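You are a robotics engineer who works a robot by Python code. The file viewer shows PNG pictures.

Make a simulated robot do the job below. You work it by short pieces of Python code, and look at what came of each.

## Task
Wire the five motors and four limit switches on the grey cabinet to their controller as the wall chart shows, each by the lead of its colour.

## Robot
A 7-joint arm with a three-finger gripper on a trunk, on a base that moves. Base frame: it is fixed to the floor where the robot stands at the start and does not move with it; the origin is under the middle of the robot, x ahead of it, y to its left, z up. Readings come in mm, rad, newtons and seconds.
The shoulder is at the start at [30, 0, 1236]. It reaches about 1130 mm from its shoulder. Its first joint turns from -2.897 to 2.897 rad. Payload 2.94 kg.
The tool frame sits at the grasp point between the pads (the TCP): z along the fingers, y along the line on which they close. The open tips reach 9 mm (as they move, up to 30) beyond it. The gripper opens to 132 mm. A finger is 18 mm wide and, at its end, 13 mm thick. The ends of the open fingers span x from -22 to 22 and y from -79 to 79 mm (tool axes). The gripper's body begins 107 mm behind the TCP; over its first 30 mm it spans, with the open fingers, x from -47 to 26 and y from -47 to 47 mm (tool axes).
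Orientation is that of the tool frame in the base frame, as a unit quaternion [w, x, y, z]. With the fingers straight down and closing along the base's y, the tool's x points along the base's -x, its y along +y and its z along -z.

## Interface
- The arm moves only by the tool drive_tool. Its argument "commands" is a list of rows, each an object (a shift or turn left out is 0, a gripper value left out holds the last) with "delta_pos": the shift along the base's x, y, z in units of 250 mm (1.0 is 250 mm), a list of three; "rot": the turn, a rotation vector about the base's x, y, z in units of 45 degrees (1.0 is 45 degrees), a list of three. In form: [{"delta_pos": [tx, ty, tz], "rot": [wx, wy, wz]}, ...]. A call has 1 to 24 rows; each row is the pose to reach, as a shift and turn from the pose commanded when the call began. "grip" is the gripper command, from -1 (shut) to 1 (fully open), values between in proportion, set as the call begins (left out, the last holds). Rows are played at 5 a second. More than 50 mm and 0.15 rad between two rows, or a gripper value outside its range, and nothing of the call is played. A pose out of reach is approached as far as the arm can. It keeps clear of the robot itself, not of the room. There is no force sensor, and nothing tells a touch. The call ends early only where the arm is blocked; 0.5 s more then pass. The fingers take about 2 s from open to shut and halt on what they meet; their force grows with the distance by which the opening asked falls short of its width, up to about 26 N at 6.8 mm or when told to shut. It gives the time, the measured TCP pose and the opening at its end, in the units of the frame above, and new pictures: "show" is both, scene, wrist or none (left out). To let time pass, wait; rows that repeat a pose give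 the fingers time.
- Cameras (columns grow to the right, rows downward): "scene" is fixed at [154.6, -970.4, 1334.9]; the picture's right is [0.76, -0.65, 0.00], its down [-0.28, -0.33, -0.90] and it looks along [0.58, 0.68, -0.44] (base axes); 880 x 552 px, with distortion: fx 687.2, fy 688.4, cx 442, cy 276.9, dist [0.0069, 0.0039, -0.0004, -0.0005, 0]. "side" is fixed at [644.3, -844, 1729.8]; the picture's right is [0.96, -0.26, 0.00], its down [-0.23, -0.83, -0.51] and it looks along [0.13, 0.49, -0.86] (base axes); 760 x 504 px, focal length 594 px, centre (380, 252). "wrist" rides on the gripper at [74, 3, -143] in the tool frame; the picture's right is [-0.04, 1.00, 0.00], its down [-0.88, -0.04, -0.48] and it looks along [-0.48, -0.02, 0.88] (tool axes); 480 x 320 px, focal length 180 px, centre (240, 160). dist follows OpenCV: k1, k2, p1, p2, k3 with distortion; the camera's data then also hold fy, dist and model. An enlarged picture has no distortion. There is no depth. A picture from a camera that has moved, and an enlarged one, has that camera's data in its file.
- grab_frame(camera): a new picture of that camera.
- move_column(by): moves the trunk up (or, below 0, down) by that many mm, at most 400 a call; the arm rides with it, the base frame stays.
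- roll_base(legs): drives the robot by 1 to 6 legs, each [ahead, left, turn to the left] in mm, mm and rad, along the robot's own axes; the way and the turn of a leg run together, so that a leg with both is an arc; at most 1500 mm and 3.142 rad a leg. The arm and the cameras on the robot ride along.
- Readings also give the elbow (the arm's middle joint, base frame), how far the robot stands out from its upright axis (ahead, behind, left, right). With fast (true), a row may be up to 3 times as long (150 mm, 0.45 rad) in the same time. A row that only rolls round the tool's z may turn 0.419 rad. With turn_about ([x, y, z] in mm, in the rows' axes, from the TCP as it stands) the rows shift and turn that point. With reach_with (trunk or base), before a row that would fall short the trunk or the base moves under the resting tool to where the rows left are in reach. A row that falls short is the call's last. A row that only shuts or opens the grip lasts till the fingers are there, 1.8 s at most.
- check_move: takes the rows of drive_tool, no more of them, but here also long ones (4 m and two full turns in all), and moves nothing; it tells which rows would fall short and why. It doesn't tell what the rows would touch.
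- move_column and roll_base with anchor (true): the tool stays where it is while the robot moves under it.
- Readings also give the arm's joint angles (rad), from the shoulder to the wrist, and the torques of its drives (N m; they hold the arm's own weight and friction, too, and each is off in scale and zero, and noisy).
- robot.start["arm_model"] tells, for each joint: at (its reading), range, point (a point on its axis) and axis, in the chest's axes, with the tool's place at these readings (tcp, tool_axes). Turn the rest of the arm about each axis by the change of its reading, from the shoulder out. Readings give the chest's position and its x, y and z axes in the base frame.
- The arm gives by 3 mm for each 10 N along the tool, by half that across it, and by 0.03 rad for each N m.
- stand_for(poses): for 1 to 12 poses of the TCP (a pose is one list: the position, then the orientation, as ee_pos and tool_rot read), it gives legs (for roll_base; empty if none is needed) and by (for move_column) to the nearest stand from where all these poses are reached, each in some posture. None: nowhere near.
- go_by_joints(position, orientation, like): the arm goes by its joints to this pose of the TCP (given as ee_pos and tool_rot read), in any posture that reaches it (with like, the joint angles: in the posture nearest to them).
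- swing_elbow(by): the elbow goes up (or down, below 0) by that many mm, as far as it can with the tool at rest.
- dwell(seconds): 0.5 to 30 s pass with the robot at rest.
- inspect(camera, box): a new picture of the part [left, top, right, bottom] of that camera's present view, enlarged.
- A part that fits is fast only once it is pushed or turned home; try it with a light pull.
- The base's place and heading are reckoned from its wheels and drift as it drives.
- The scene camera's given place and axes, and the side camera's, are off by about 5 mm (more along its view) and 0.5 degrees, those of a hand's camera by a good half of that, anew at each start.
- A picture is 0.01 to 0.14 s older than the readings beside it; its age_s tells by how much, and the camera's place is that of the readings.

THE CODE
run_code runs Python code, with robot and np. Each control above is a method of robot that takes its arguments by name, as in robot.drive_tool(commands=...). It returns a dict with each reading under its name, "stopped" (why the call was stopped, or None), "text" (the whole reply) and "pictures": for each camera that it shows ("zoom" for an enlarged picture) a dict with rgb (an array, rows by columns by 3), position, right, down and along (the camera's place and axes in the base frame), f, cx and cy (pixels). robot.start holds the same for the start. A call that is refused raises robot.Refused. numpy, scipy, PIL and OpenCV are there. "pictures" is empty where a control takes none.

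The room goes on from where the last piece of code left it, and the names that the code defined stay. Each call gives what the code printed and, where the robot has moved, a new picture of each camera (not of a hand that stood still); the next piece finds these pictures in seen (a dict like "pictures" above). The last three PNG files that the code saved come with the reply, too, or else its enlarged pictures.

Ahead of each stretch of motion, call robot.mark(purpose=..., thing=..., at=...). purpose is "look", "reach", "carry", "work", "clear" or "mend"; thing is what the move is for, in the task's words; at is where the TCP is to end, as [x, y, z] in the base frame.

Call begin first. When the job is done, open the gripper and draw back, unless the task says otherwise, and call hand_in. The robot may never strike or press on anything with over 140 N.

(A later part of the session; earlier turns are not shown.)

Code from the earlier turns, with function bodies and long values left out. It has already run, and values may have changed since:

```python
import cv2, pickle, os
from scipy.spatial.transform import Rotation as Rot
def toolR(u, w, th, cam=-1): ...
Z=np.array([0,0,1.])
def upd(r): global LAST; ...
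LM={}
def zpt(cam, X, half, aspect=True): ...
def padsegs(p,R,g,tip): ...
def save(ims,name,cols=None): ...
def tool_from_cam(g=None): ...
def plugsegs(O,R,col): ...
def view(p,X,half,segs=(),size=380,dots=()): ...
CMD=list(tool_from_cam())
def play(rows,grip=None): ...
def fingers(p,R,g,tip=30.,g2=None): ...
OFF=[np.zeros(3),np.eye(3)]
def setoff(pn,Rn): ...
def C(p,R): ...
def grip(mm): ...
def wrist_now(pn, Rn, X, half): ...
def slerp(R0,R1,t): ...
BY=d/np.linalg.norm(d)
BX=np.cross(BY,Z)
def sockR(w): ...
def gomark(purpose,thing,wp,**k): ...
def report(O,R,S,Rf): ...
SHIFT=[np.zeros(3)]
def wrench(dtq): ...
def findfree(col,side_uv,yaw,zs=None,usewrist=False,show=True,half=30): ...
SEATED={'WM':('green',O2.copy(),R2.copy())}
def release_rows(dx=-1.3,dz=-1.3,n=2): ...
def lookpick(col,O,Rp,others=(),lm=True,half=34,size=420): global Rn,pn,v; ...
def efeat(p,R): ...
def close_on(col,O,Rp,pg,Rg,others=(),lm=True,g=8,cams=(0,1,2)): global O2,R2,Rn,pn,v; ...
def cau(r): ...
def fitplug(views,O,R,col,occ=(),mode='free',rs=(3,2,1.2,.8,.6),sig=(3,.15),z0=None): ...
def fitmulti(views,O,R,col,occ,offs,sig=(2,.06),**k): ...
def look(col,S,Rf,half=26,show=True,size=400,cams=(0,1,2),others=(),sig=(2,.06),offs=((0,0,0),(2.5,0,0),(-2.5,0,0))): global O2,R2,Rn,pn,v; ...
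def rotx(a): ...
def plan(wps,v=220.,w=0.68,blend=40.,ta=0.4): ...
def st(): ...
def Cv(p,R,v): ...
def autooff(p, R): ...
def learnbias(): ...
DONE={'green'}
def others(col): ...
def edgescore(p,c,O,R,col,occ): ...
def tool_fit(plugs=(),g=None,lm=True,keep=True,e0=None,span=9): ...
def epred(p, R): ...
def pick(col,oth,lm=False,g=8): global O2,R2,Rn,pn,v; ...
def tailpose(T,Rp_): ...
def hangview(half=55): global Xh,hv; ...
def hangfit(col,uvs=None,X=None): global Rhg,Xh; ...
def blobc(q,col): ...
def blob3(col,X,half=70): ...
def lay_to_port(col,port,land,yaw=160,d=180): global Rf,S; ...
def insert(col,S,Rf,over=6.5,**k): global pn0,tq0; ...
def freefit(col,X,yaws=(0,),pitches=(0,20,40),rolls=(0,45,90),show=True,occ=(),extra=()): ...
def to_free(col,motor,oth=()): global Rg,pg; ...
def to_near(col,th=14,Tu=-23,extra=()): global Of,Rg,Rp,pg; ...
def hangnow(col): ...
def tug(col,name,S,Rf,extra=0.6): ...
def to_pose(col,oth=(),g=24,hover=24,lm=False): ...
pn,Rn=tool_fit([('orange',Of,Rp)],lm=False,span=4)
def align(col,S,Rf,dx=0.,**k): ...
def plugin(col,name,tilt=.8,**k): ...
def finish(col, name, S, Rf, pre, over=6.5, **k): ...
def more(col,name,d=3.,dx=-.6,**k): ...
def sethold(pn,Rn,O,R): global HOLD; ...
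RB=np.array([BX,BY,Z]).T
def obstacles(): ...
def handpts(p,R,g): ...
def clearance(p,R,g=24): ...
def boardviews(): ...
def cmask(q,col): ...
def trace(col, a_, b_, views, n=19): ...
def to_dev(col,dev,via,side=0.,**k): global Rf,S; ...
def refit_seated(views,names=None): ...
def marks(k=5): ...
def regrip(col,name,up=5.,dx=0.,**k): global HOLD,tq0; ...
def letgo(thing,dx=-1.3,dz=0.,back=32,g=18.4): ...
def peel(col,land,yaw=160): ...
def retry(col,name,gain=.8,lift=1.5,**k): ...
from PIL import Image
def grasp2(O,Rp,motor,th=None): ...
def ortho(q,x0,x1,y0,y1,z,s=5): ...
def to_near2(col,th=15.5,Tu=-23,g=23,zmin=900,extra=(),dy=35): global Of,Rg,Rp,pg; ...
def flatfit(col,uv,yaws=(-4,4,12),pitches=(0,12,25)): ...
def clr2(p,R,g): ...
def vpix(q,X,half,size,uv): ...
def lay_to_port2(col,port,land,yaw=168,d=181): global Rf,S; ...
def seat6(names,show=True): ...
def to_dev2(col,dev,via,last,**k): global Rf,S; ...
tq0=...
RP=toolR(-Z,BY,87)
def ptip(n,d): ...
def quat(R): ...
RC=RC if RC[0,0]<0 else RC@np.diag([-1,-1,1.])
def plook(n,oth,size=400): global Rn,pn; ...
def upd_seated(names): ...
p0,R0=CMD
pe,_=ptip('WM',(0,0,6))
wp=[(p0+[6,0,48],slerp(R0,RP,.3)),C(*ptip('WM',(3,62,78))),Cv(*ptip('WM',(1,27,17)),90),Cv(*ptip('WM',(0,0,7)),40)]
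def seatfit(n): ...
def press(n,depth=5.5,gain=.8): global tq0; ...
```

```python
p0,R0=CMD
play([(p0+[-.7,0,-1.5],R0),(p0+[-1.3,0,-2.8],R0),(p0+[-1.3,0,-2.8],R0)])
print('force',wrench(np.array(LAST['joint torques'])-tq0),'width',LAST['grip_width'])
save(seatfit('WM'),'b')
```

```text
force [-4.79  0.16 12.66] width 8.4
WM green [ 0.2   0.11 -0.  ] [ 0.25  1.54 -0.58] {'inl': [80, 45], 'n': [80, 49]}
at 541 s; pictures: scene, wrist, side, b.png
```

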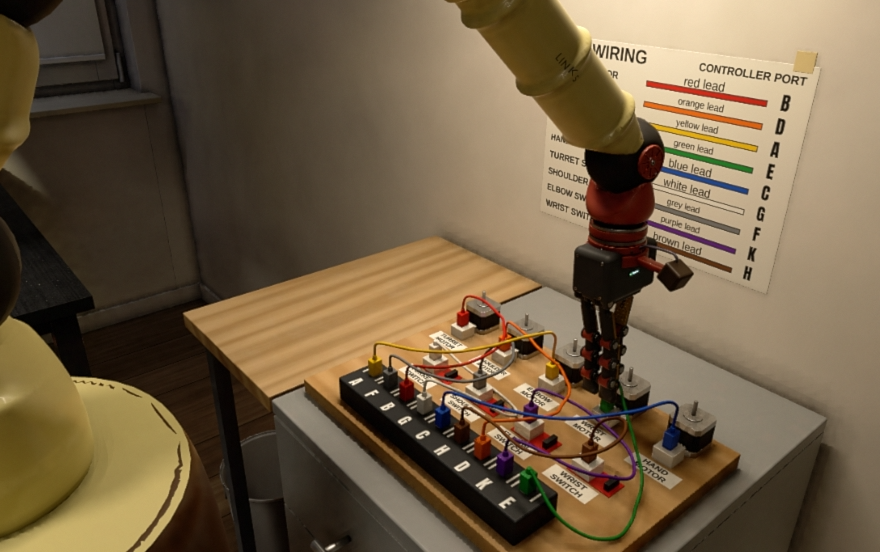

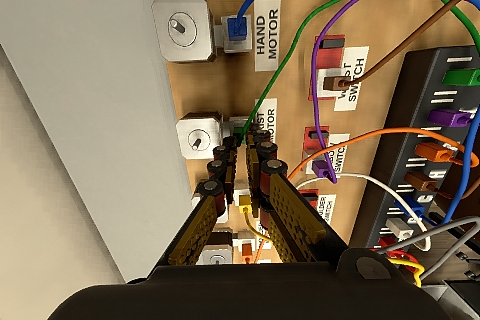

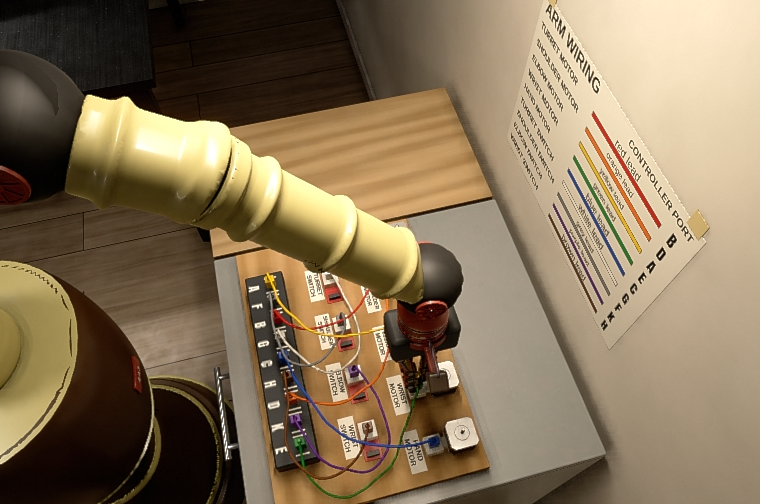

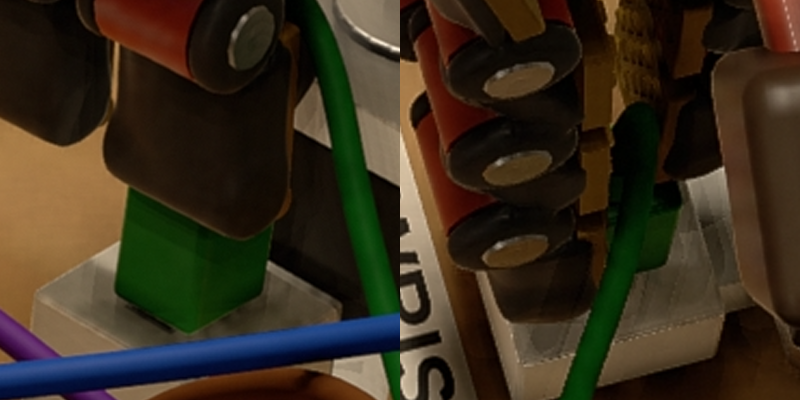

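```python
p0,R0=CMD;OFF[0]=OFF[0]+[0,-2.4,.6]
robot.mark(purpose='clear',thing='green lead',at=[float(a) for a in p0+[0,0,14]])
play([(p0+[0,0,5],R0),(p0+[.5,0,10.5],R0)])
p0,R0=CMD
wp=[(p0+[.5,2,14],R0,60),C(*ptip('WM',(1,0,44))),C(*ptip('HM',(2,42,42))),Cv(*ptip('HM',(1,25,14)),70),Cv(*ptip('HM',(0,0,7)),40)]
gomark('mend','blue lead',wp,grip=14.5,v=110,blend=14)
seat6(['WM'],show=False)
plook('HM',['WM','WS','ES'])
```

```text
t 544.3  g 14.2 q [ 0.37  0.44  0.69  1.18 -0.06  0.81 -1.88]
WM green [-0.16 -0.04  0.11] [-0.99  0.5  -0.4 ] {'inl': [136, 0], 'n': [136, 143]}
plugs 4 345/570 lm 4 shift [ 0.89 -0.08 -1.93] pred [ 0.38 -0.34 -1.21] rot [-0.03  0.07 -0.05]
tip rel. to aim [-0.51 -1.38  6.24] width 14.2
at 544 s; pictures: scene, wrist, side, a.png
```

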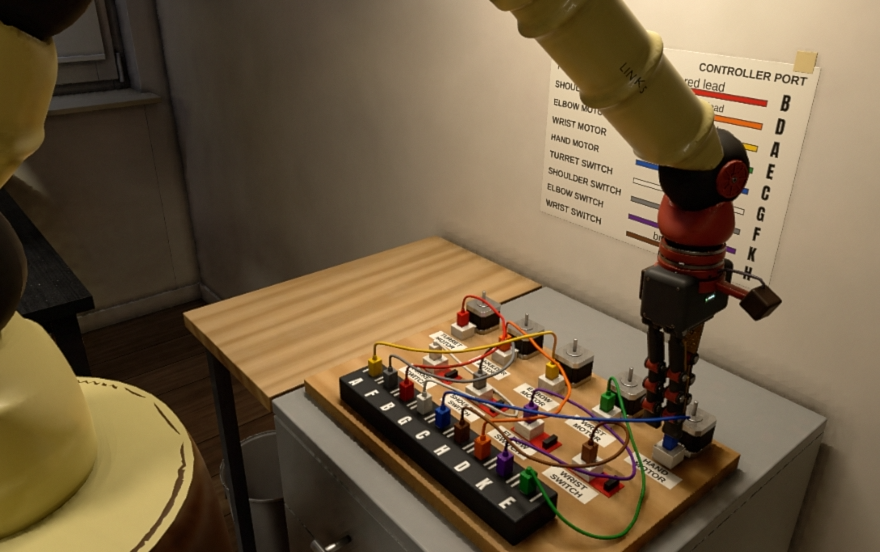

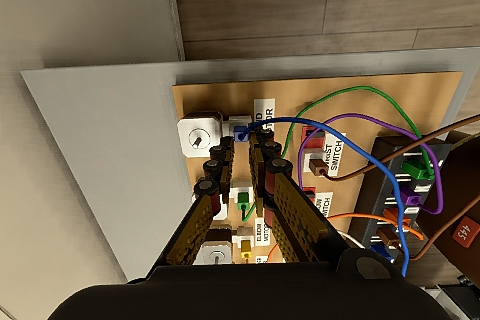

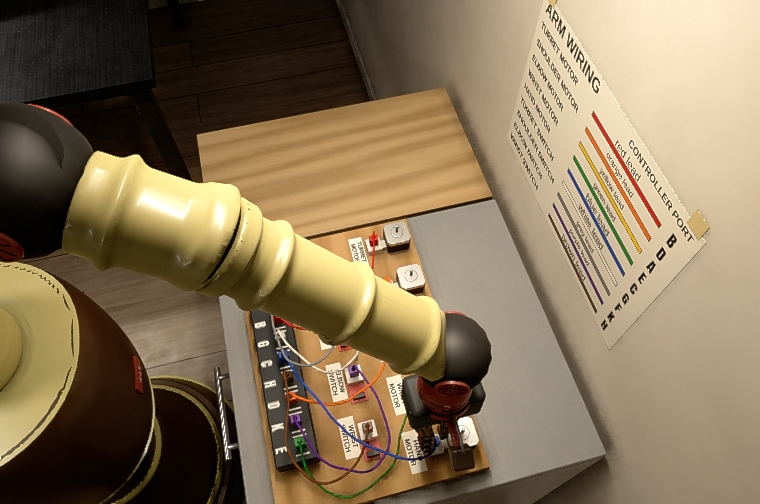

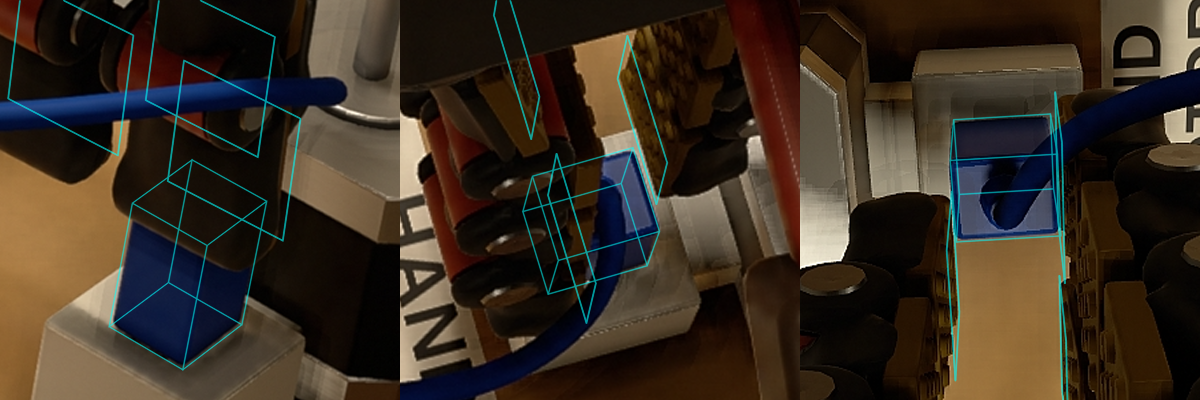

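```python
n='HM';p0,R0=CMD;e=pn-ptip(n,(-.5,0,0))[0];l=np.array([-e[0],-e[1],0])*.8;h=e[2]
robot.mark(purpose='mend',thing='blue lead',at=[float(a) for a in ptip(n,(0,0,0))[0]])
play([(p0+l*.6-[0,0,(h-3)*.3],R0),(p0+l-[0,0,(h-3)*.6],R0),(p0+l-[0,0,h-3],R0),(p0+l-[0,0,h-2.5],R0)],grip=8.5)
tq0=np.array(LAST['joint torques']);print('width',LAST['grip_width'])
play([(p0+l-[d*.15,0,h+d],R0) for d in (0,3,6,8.3,8.3)])
print('force',wrench(np.array(LAST['joint torques'])-tq0),'width',LAST['grip_width'])
save(seatfit(n),'b')
```

```text
width 8.7
force [-1.82  0.64 12.33] width 8.7
HM blue [ 0.01  0.08 -0.23] [-0.68  0.55  0.42] {'inl': [71, 44], 'n': [71, 46]}
at 547 s; pictures: scene, wrist, side, b.png
```

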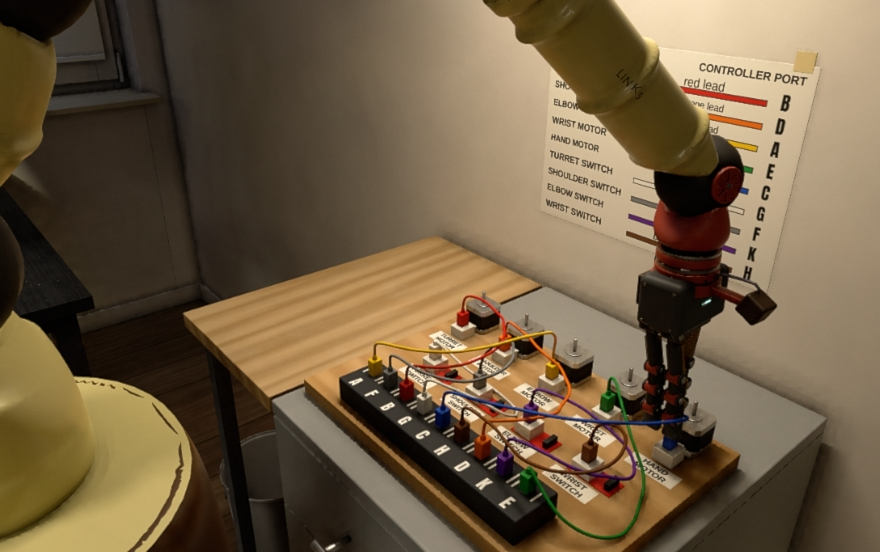

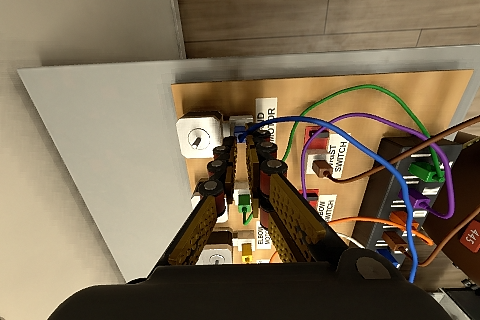

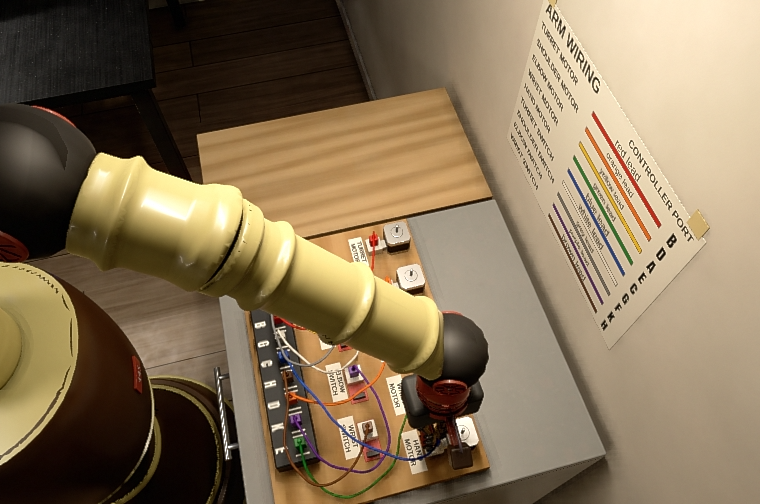

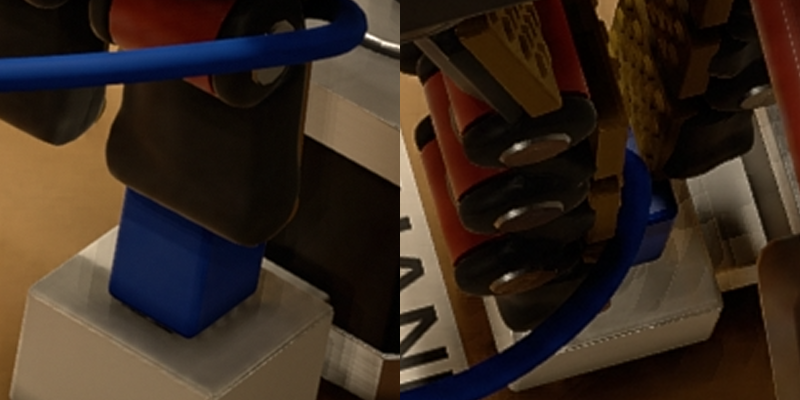

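```python
p0,R0=CMD
robot.mark(purpose='clear',thing='blue lead',at=[float(a) for a in p0+[0,0,14]])
play([(p0+[0,0,5],R0),(p0+[1,0,10.5],R0)])
p0,R0=CMD
pC=LM['C']['X']+Z*16-BX*1.0+RC[:,0]*6.5-RC[:,2]*30
autooff(pC,RC);OFF[0]=OFF[0]+[-1,0,0];print(OFF[0])
wp=[(p0+[1,12,22],R0,70),(p0+[-4,22,105],slerp(R0,RC,.1)),C(pC+[20,-40,135],slerp(R0,RC,.8)),C(pC-RC[:,2]*90+[-22,0,0],RC),Cv(pC-RC[:,2]*42+[-14,0,0],RC,90),Cv(pC-RC[:,2]*20,RC,45)]
gomark('mend','blue lead',wp,grip=19.5,v=170,blend=25)
seat6(['HM','WM'],show=False)
def clook():
    global pn,Rn
    pn,Rn=tool_fit([SEATED[m] for m in('C','G','H','D','B')]);T=LM['C']['X']+[0,0,22]
    vs=[zpt('scene',T,45),zpt('side',T,45),wrist_now(pn,Rn,T,40)];col,O,R=SEATED['C']
    save([view(q,T,38,padsegs(pn,Rn,LAST['grip_width'],30)+plugsegs(O,R,col)[:12],400) for q in vs],'a')
    print('rel. to aim (tool axes)',RC.T@(pn-pC),'width',LAST['grip_width'])
clook()
```

```text
[-3.94  2.33 -1.44]
t 554.0  g 19.5 q [ 0.24 -0.61  1.26  1.95  0.72  0.14 -0.92]
HM blue [-0.34 -0.18 -0.31] [1.57 1.87 0.47] {'inl': [133, 111], 'n': [137, 145]}
WM green [-0.1  -0.06  0.1 ] [-0.95  0.44  0.17] {'inl': [136, 117], 'n': [136, 143]}
plugs 5 401/624 lm 10 shift [-2.04  1.81 -2.07] pred [ 0.32  1.01 -0.82] rot [-0.06  0.08 -0.04]
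rel. to aim (tool axes) [  1.38   0.47 -20.32] width 19.5
at 554 s; pictures: scene, wrist, side, a.png
```

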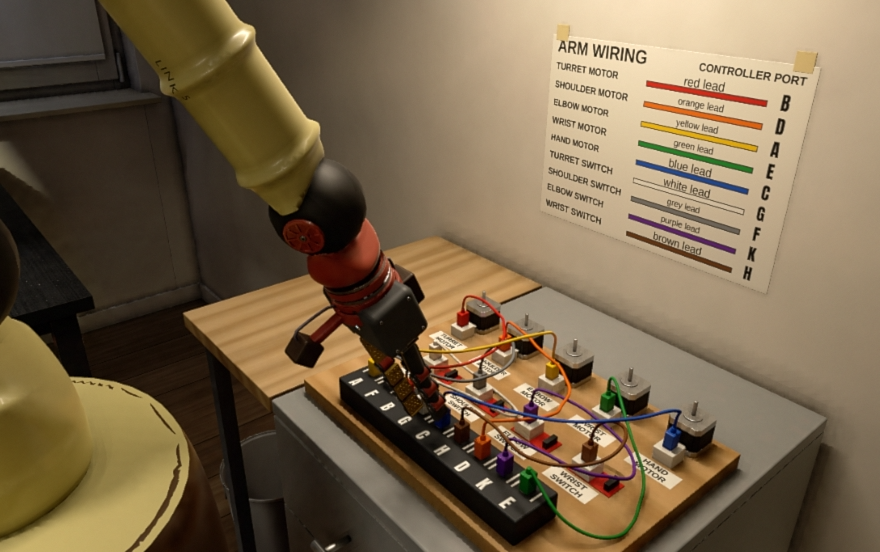

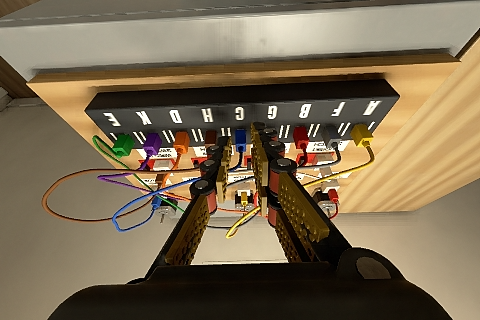

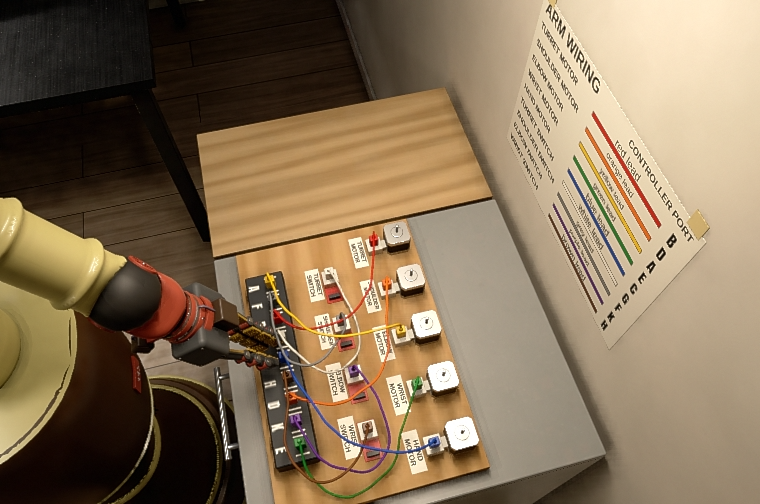

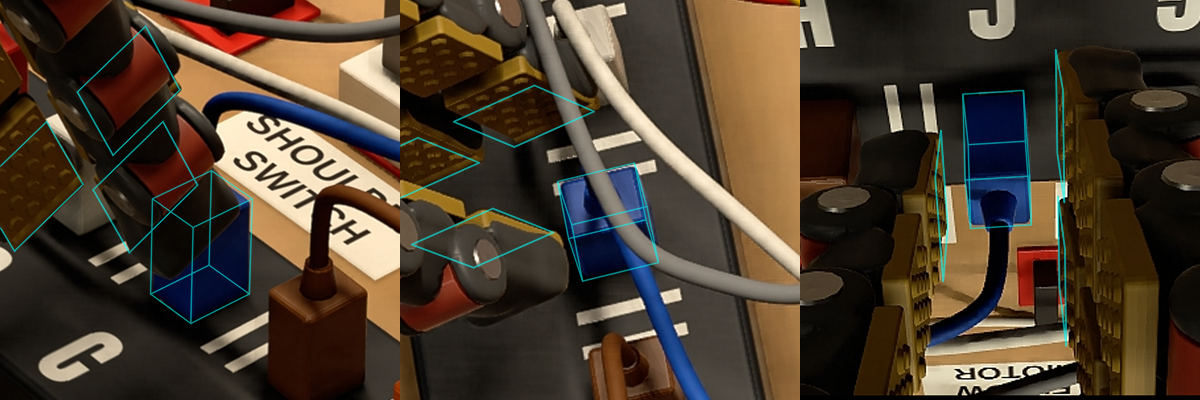

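```python
setoff(pn,Rn)
gomark('mend','blue lead',[C(pC-RC[:,2]*10,RC),C(pC-RC[:,2]*.8,RC)],v=35,blend=2)
clook();e=pn-pC
if abs(e[1])<2.5 and np.linalg.norm(e)<4:
    p0,R0=CMD;l=np.array([0,-e[1]*.7,0]);play([(p0+l,R0)]*2,grip=5);w=grip(5);print('width',w)
    tq0=np.array(LAST['joint torques']);p0,R0=CMD
    if 10<w<13.5:
        play([(p0-[d*.08,0,d],R0) for d in (2.5,5,7,7)])
        print('force',wrench(np.array(LAST['joint torques'])-tq0));save(seatfit('C'),'b')
```

```text
off [-5.31  2.83 -1.73] [-0.01  0.04 -0.03]
t 555.3  g 19.5 q [ 0.24 -0.61  1.35  1.87  0.74  0.14 -0.94]
plugs 5 402/634 lm 10 shift [-3.34  0.77 -1.88] pred [-2.04  1.81 -2.07] rot [-0.08 -0.04  0.1 ]
rel. to aim (tool axes) [ 0.19 -1.42 -0.5 ] width 19.5
width 12.4
force [-0.5   0.79 10.41]
C blue [ 0.3  -0.09 -0.06] [0.11 0.56 1.18] {'inl': [53], 'n': [81]}
at 557 s; pictures: scene, wrist, side, a.png, b.png
```

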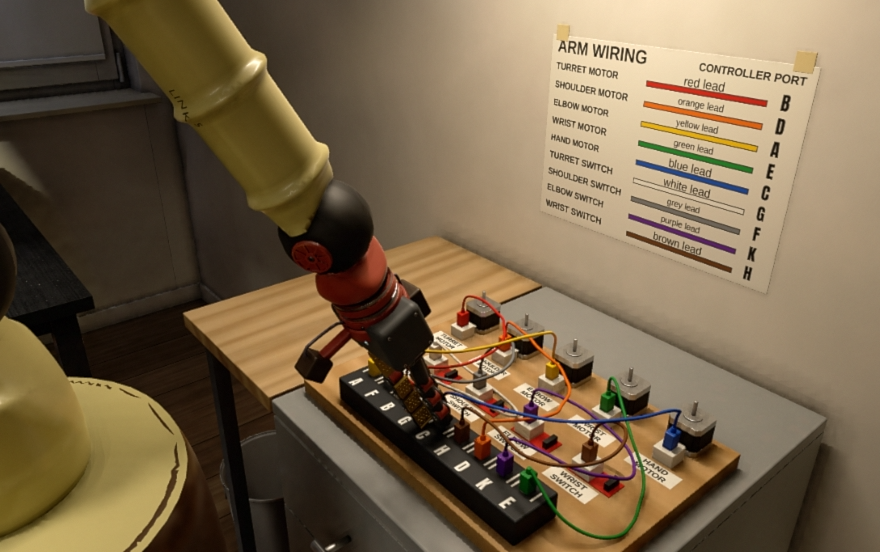

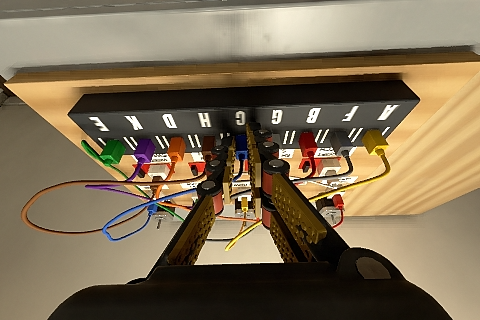

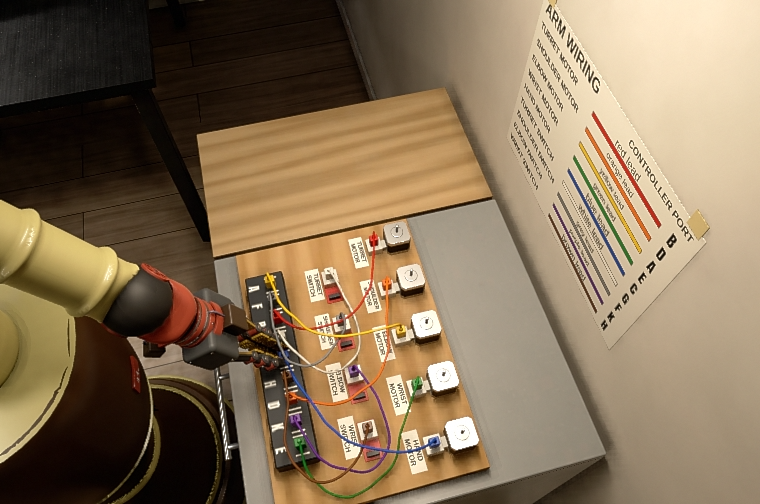

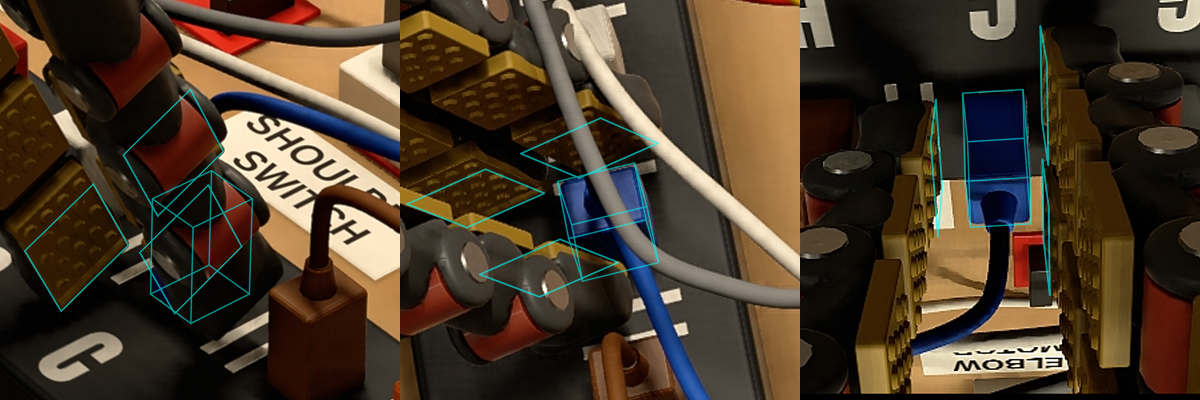

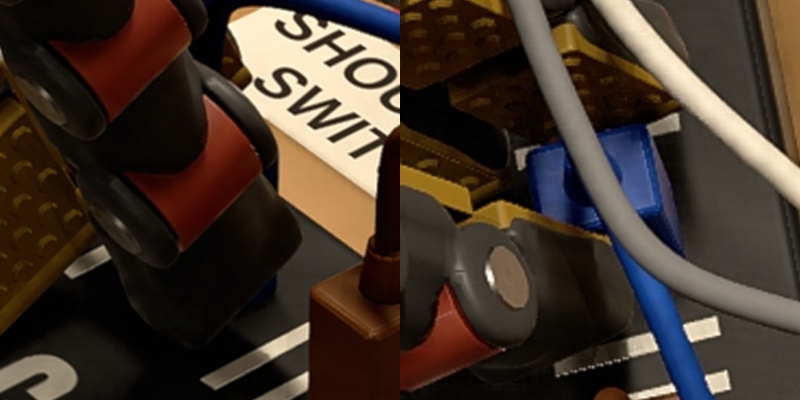

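```python
p0,R0=CMD
robot.mark(purpose='mend',thing='blue lead',at=[float(a) for a in pC])
play([(p0+[0,0,d],R0) for d in (-2,-2,2,5)])
p0,R0=CMD;zt=R0[:,2]
robot.mark(purpose='clear',thing='blue lead',at=[float(a) for a in p0-zt*55+[-10,0,0]])
rows=[(p0,R0)]*4+[(p0-zt*d+[-x,0,0],R0) for d,x in((3,0),(10,0),(22,2),(38,6),(55,10))]
play(rows,grip=19.5);st()
seat6(['A','F','B','G','C','H','D','K','E','TS','SS','ES','WS','TM','SM','EM','WM','HM'],show=False)
pn,Rn=tool_fit([SEATED[m] for m in('C','G','H','D','B')])
ims=[]
for n in ['A','F','B','G','C','H','D','K','E']:
    X=LM[n]['X']+[0,0,7];q=wrist_now(pn,Rn,X,22);im=view(q,X,22,(),300)[::-1,::-1].copy();cv2.putText(im,n,(4,18),0,.6,(0,255,255),2);ims.append(im)
save(ims,'c',cols=5)
```

```text
t 561.3  g 19.4 q [ 0.27 -0.67  1.16  2.08  0.61  0.18 -0.83]
A yellow [ 0.17 -0.24 -0.28] [-1.58 -0.35 -1.52] {'inl': [36, 136], 'n': [138, 143]}
F grey [0.61 0.51 0.72] [-2.49 -1.75  1.34] {'inl': [26, 34], 'n': [137, 143]}
B red [ 0.27 -0.16  0.92] [-0.74  0.39  1.7 ] {'inl': [4, 53], 'n': [137, 144]}
G white [ 0.2  -0.37  0.01] [-1.15 -0.1  -2.04] {'inl': [87, 128], 'n': [137, 143]}
C blue [-0.07 -0.27  0.12] [-0.45  0.92 -0.88] {'inl': [132, 101], 'n': [136, 144]}
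H brown [-0.43 -0.23  0.14] [-0.3   0.25 -1.19] {'inl': [111, 69], 'n': [136, 144]}
D orange [-0.13 -0.01  0.02] [ 0.01 -0.39 -1.31] {'inl': [136, 104], 'n': [136, 143]}
K purple [ 0.09 -0.05  0.07] [-0.08  0.76 -0.54] {'inl': [112, 104], 'n': [136, 144]}
E green [0.29 0.06 0.04] [-0.09 -0.1  -1.56] {'inl': [96, 118], 'n': [135, 143]}
TS white [-0.15 -0.19 -0.18] [-0.96  0.9   0.15] {'inl': [87, 94], 'n': [136, 144]}
SS grey [ 0.29 -0.09 -0.21] [-0.2   0.58  0.31] {'inl': [107, 104], 'n': [135, 144]}
ES purple [ 0.66  0.15 -0.37] [ 0.59 -0.54  0.08] {'inl': [104, 81], 'n': [135, 145]}
WS brown [ 0.12 -0.14 -0.04] [0.51 0.31 0.47] {'inl': [114, 124], 'n': [136, 144]}
TM red [-0.29 -0.12 -0.21] [-1.47  1.36  1.92] {'inl': [135, 117], 'n': [135, 142]}
SM orange [-0.22 -0.15  0.03] [-0.12  0.31  1.73] {'inl': [105, 132], 'n': [135, 142]}
EM yellow [-0.31 -0.05 -0.02] [-1.2  -0.78  1.5 ] {'inl': [124, 142], 'n': [135, 142]}
WM green [-0.1  -0.07  0.08] [-0.99  0.57  0.18] {'inl': [136, 117], 'n': [136, 143]}
HM blue [-0.33 -0.17 -0.25] [1.46 1.86 0.45] {'inl': [133, 104], 'n': [137, 145]}
plugs 5 372/599 lm 12 shift [-2.09  1.61 -1.68] pred [-2.29  1.6  -2.03] rot [-0.   -0.05  0.01]
at 561 s; pictures: scene, wrist, side, c.png
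```

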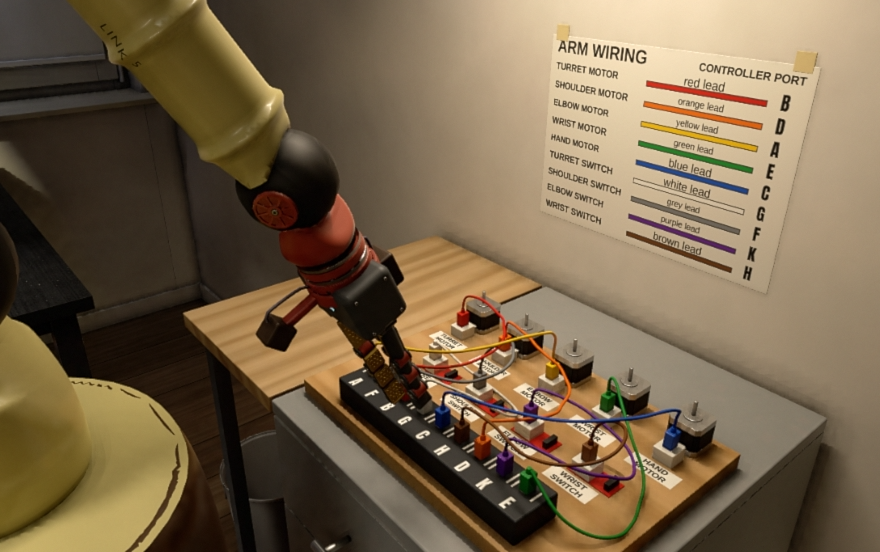

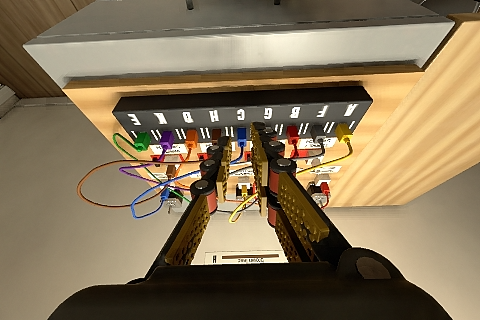

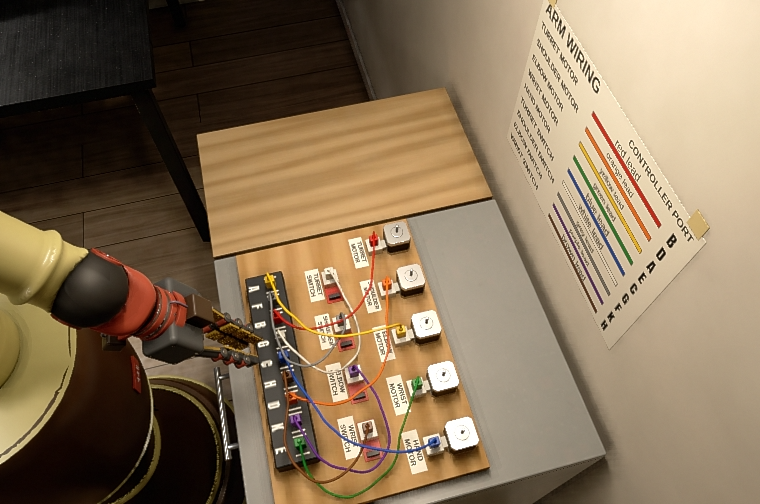

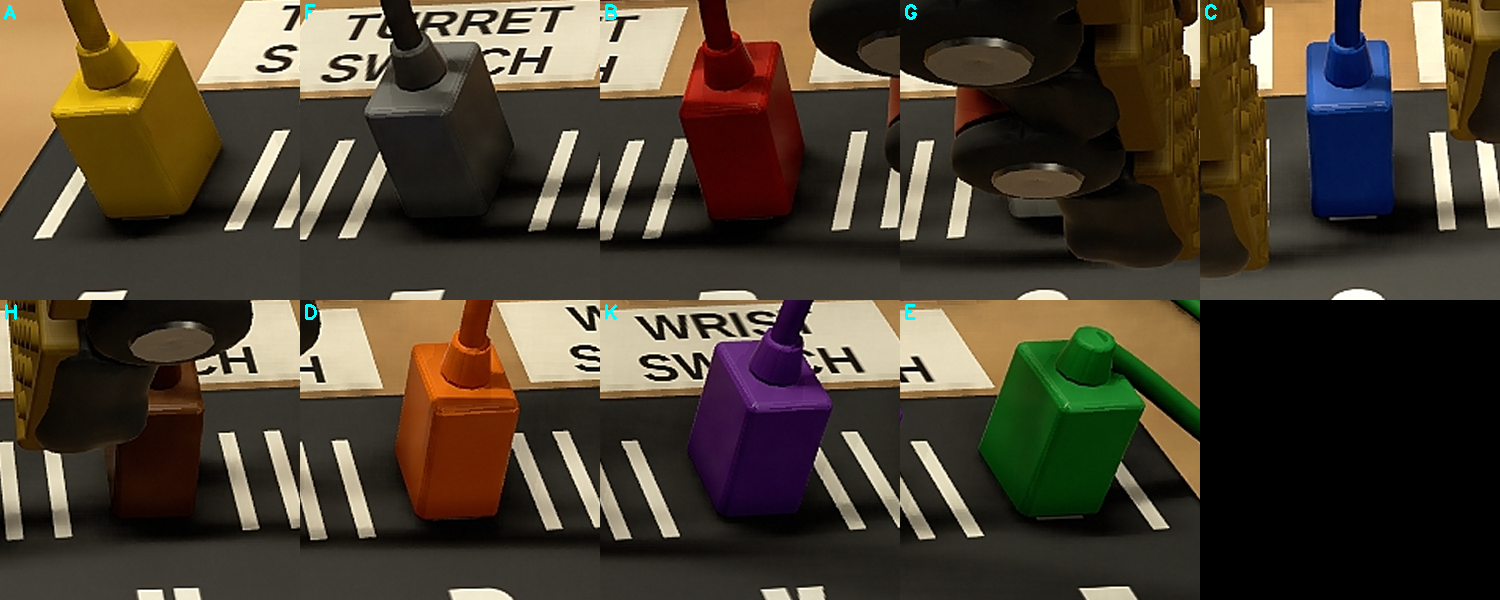

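```python
p0,R0=CMD;R1=slerp(R0,toolR(-Z,-BX,90)*1.0 if toolR(-Z,-BX,90)[0,0]<0 else toolR(-Z,-BX,90)@np.diag([-1,-1,1.]),.5)
wp=[(p0+[-8,0,50],slerp(R0,R1,.3)),(p0+[0,0,135],R1)]
gomark('clear','blue lead',wp,grip=132,v=120,blend=25)
seat6(['A','F','B','G','C','H','D','K','E','TS','SS','ES','WS','TM','SM','EM','WM','HM'],show=False)
bv=boardviews();save([bv[1]['rgb']],'c')
ch=robot.inspect(camera='scene',box=[520,15,840,305])['pictures']['zoom']['rgb'];Image.fromarray(ch).save('d.png')
```

```text
t 563.2  g 131.6 q [ 0.22 -0.41  0.52  2.17  0.07  0.65 -0.25]
A yellow [ 0.15 -0.31  0.05] [-0.98 -0.19 -1.06] {'inl': [137, 137], 'n': [138, 144]}
F grey [0.23 0.22 0.05] [ 0.44 -1.    0.47] {'inl': [75, 32], 'n': [137, 143]}
B red [ 0.14  0.53 -0.46] [-0.2   0.52  1.31] {'inl': [137, 49], 'n': [137, 143]}
G white [ 0.16 -0.29 -0.  ] [-0.75  0.08 -1.87] {'inl': [132, 124], 'n': [137, 143]}
C blue [-0.33 -0.55  0.27] [-0.91  1.37  0.08] {'inl': [125, 97], 'n': [136, 144]}
H brown [-0.42 -0.23  0.17] [-0.31  0.17 -1.12] {'inl': [109, 66], 'n': [136, 144]}
D orange [-0.12  0.01  0.  ] [ 0.06 -0.43 -1.3 ] {'inl': [136, 107], 'n': [136, 143]}
K purple [ 0.03 -0.13  0.17] [-0.18  0.74 -0.24] {'inl': [111, 95], 'n': [135, 144]}
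E green [0.29 0.05 0.02] [-0.16 -0.08 -1.5 ] {'inl': [95, 120], 'n': [135, 143]}
TS white [-0.15 -0.22 -0.15] [-0.96  0.88  0.05] {'inl': [71, 101], 'n': [136, 144]}
SS grey [ 0.29 -0.1  -0.22] [-0.27  0.6   0.26] {'inl': [114, 106], 'n': [135, 144]}
ES purple [ 0.34  0.02 -0.23] [0.39 0.35 0.24] {'inl': [104, 95], 'n': [135, 144]}
WS brown [ 0.13 -0.13 -0.08] [0.54 0.3  0.47] {'inl': [114, 124], 'n': [136, 144]}
TM red [-0.29 -0.16 -0.2 ] [-1.61  1.31  1.91] {'inl': [135, 113], 'n': [135, 142]}
SM orange [-0.23 -0.15  0.04] [-0.07  0.25  1.53] {'inl': [104, 133], 'n': [135, 142]}
EM yellow [-0.31 -0.04 -0.05] [-1.27 -0.77  1.52] {'inl': [124, 142], 'n': [135, 142]}
WM green [-0.1  -0.06  0.1 ] [-0.92  0.52  0.16] {'inl': [136, 117], 'n': [136, 143]}
HM blue [-0.33 -0.16 -0.24] [1.48 1.89 0.48] {'inl': [134, 103], 'n': [137, 145]}
at 563 s; pictures: scene, wrist, side, c.png, d.png
```

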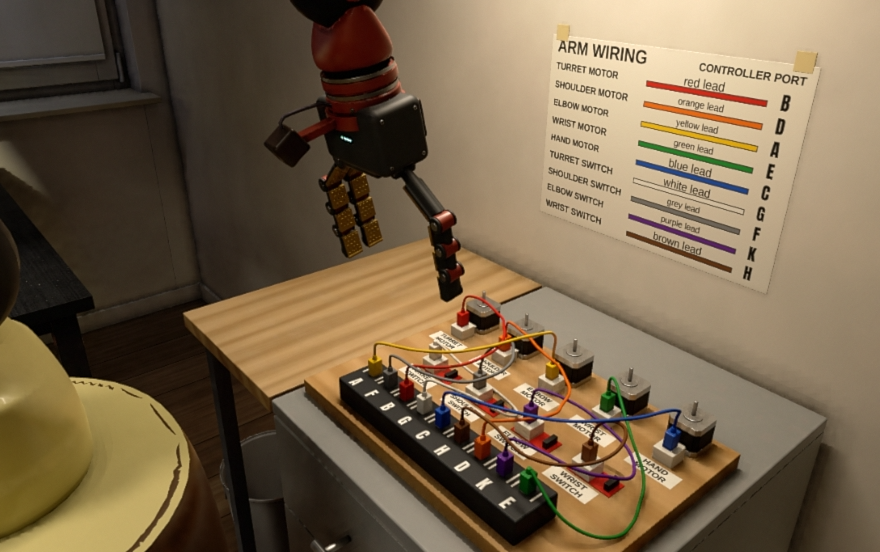

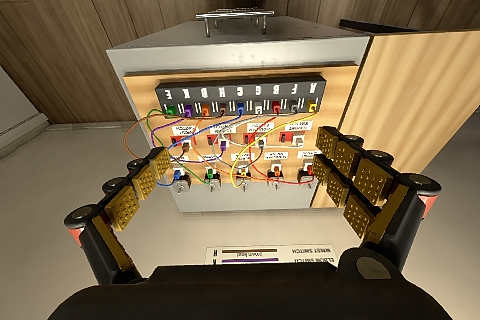

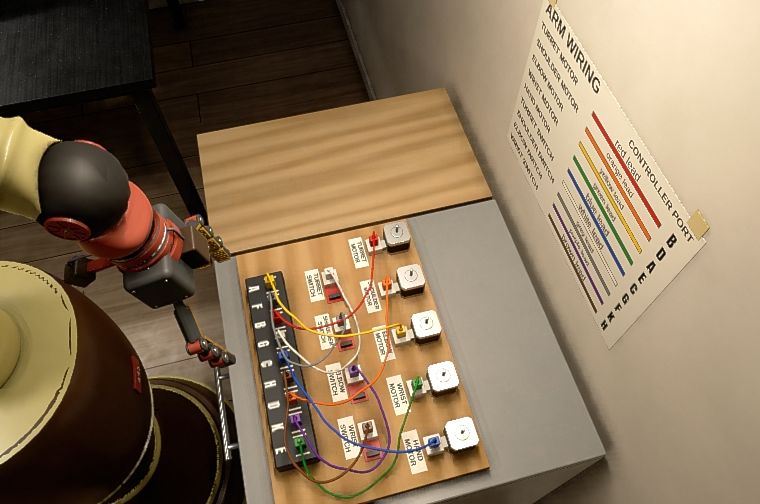

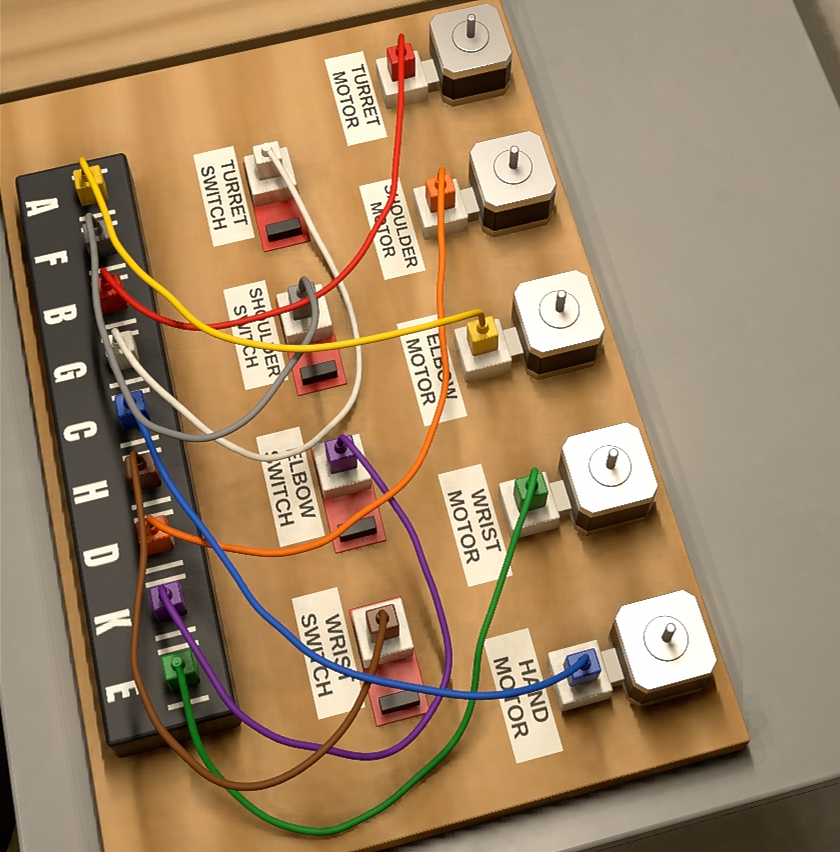

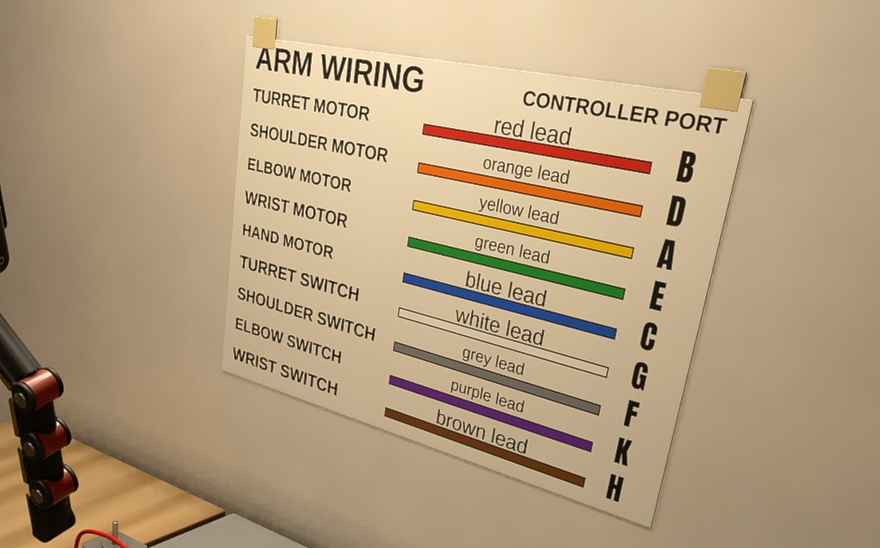

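Request:
hand_in()

```text
Handed in.
```

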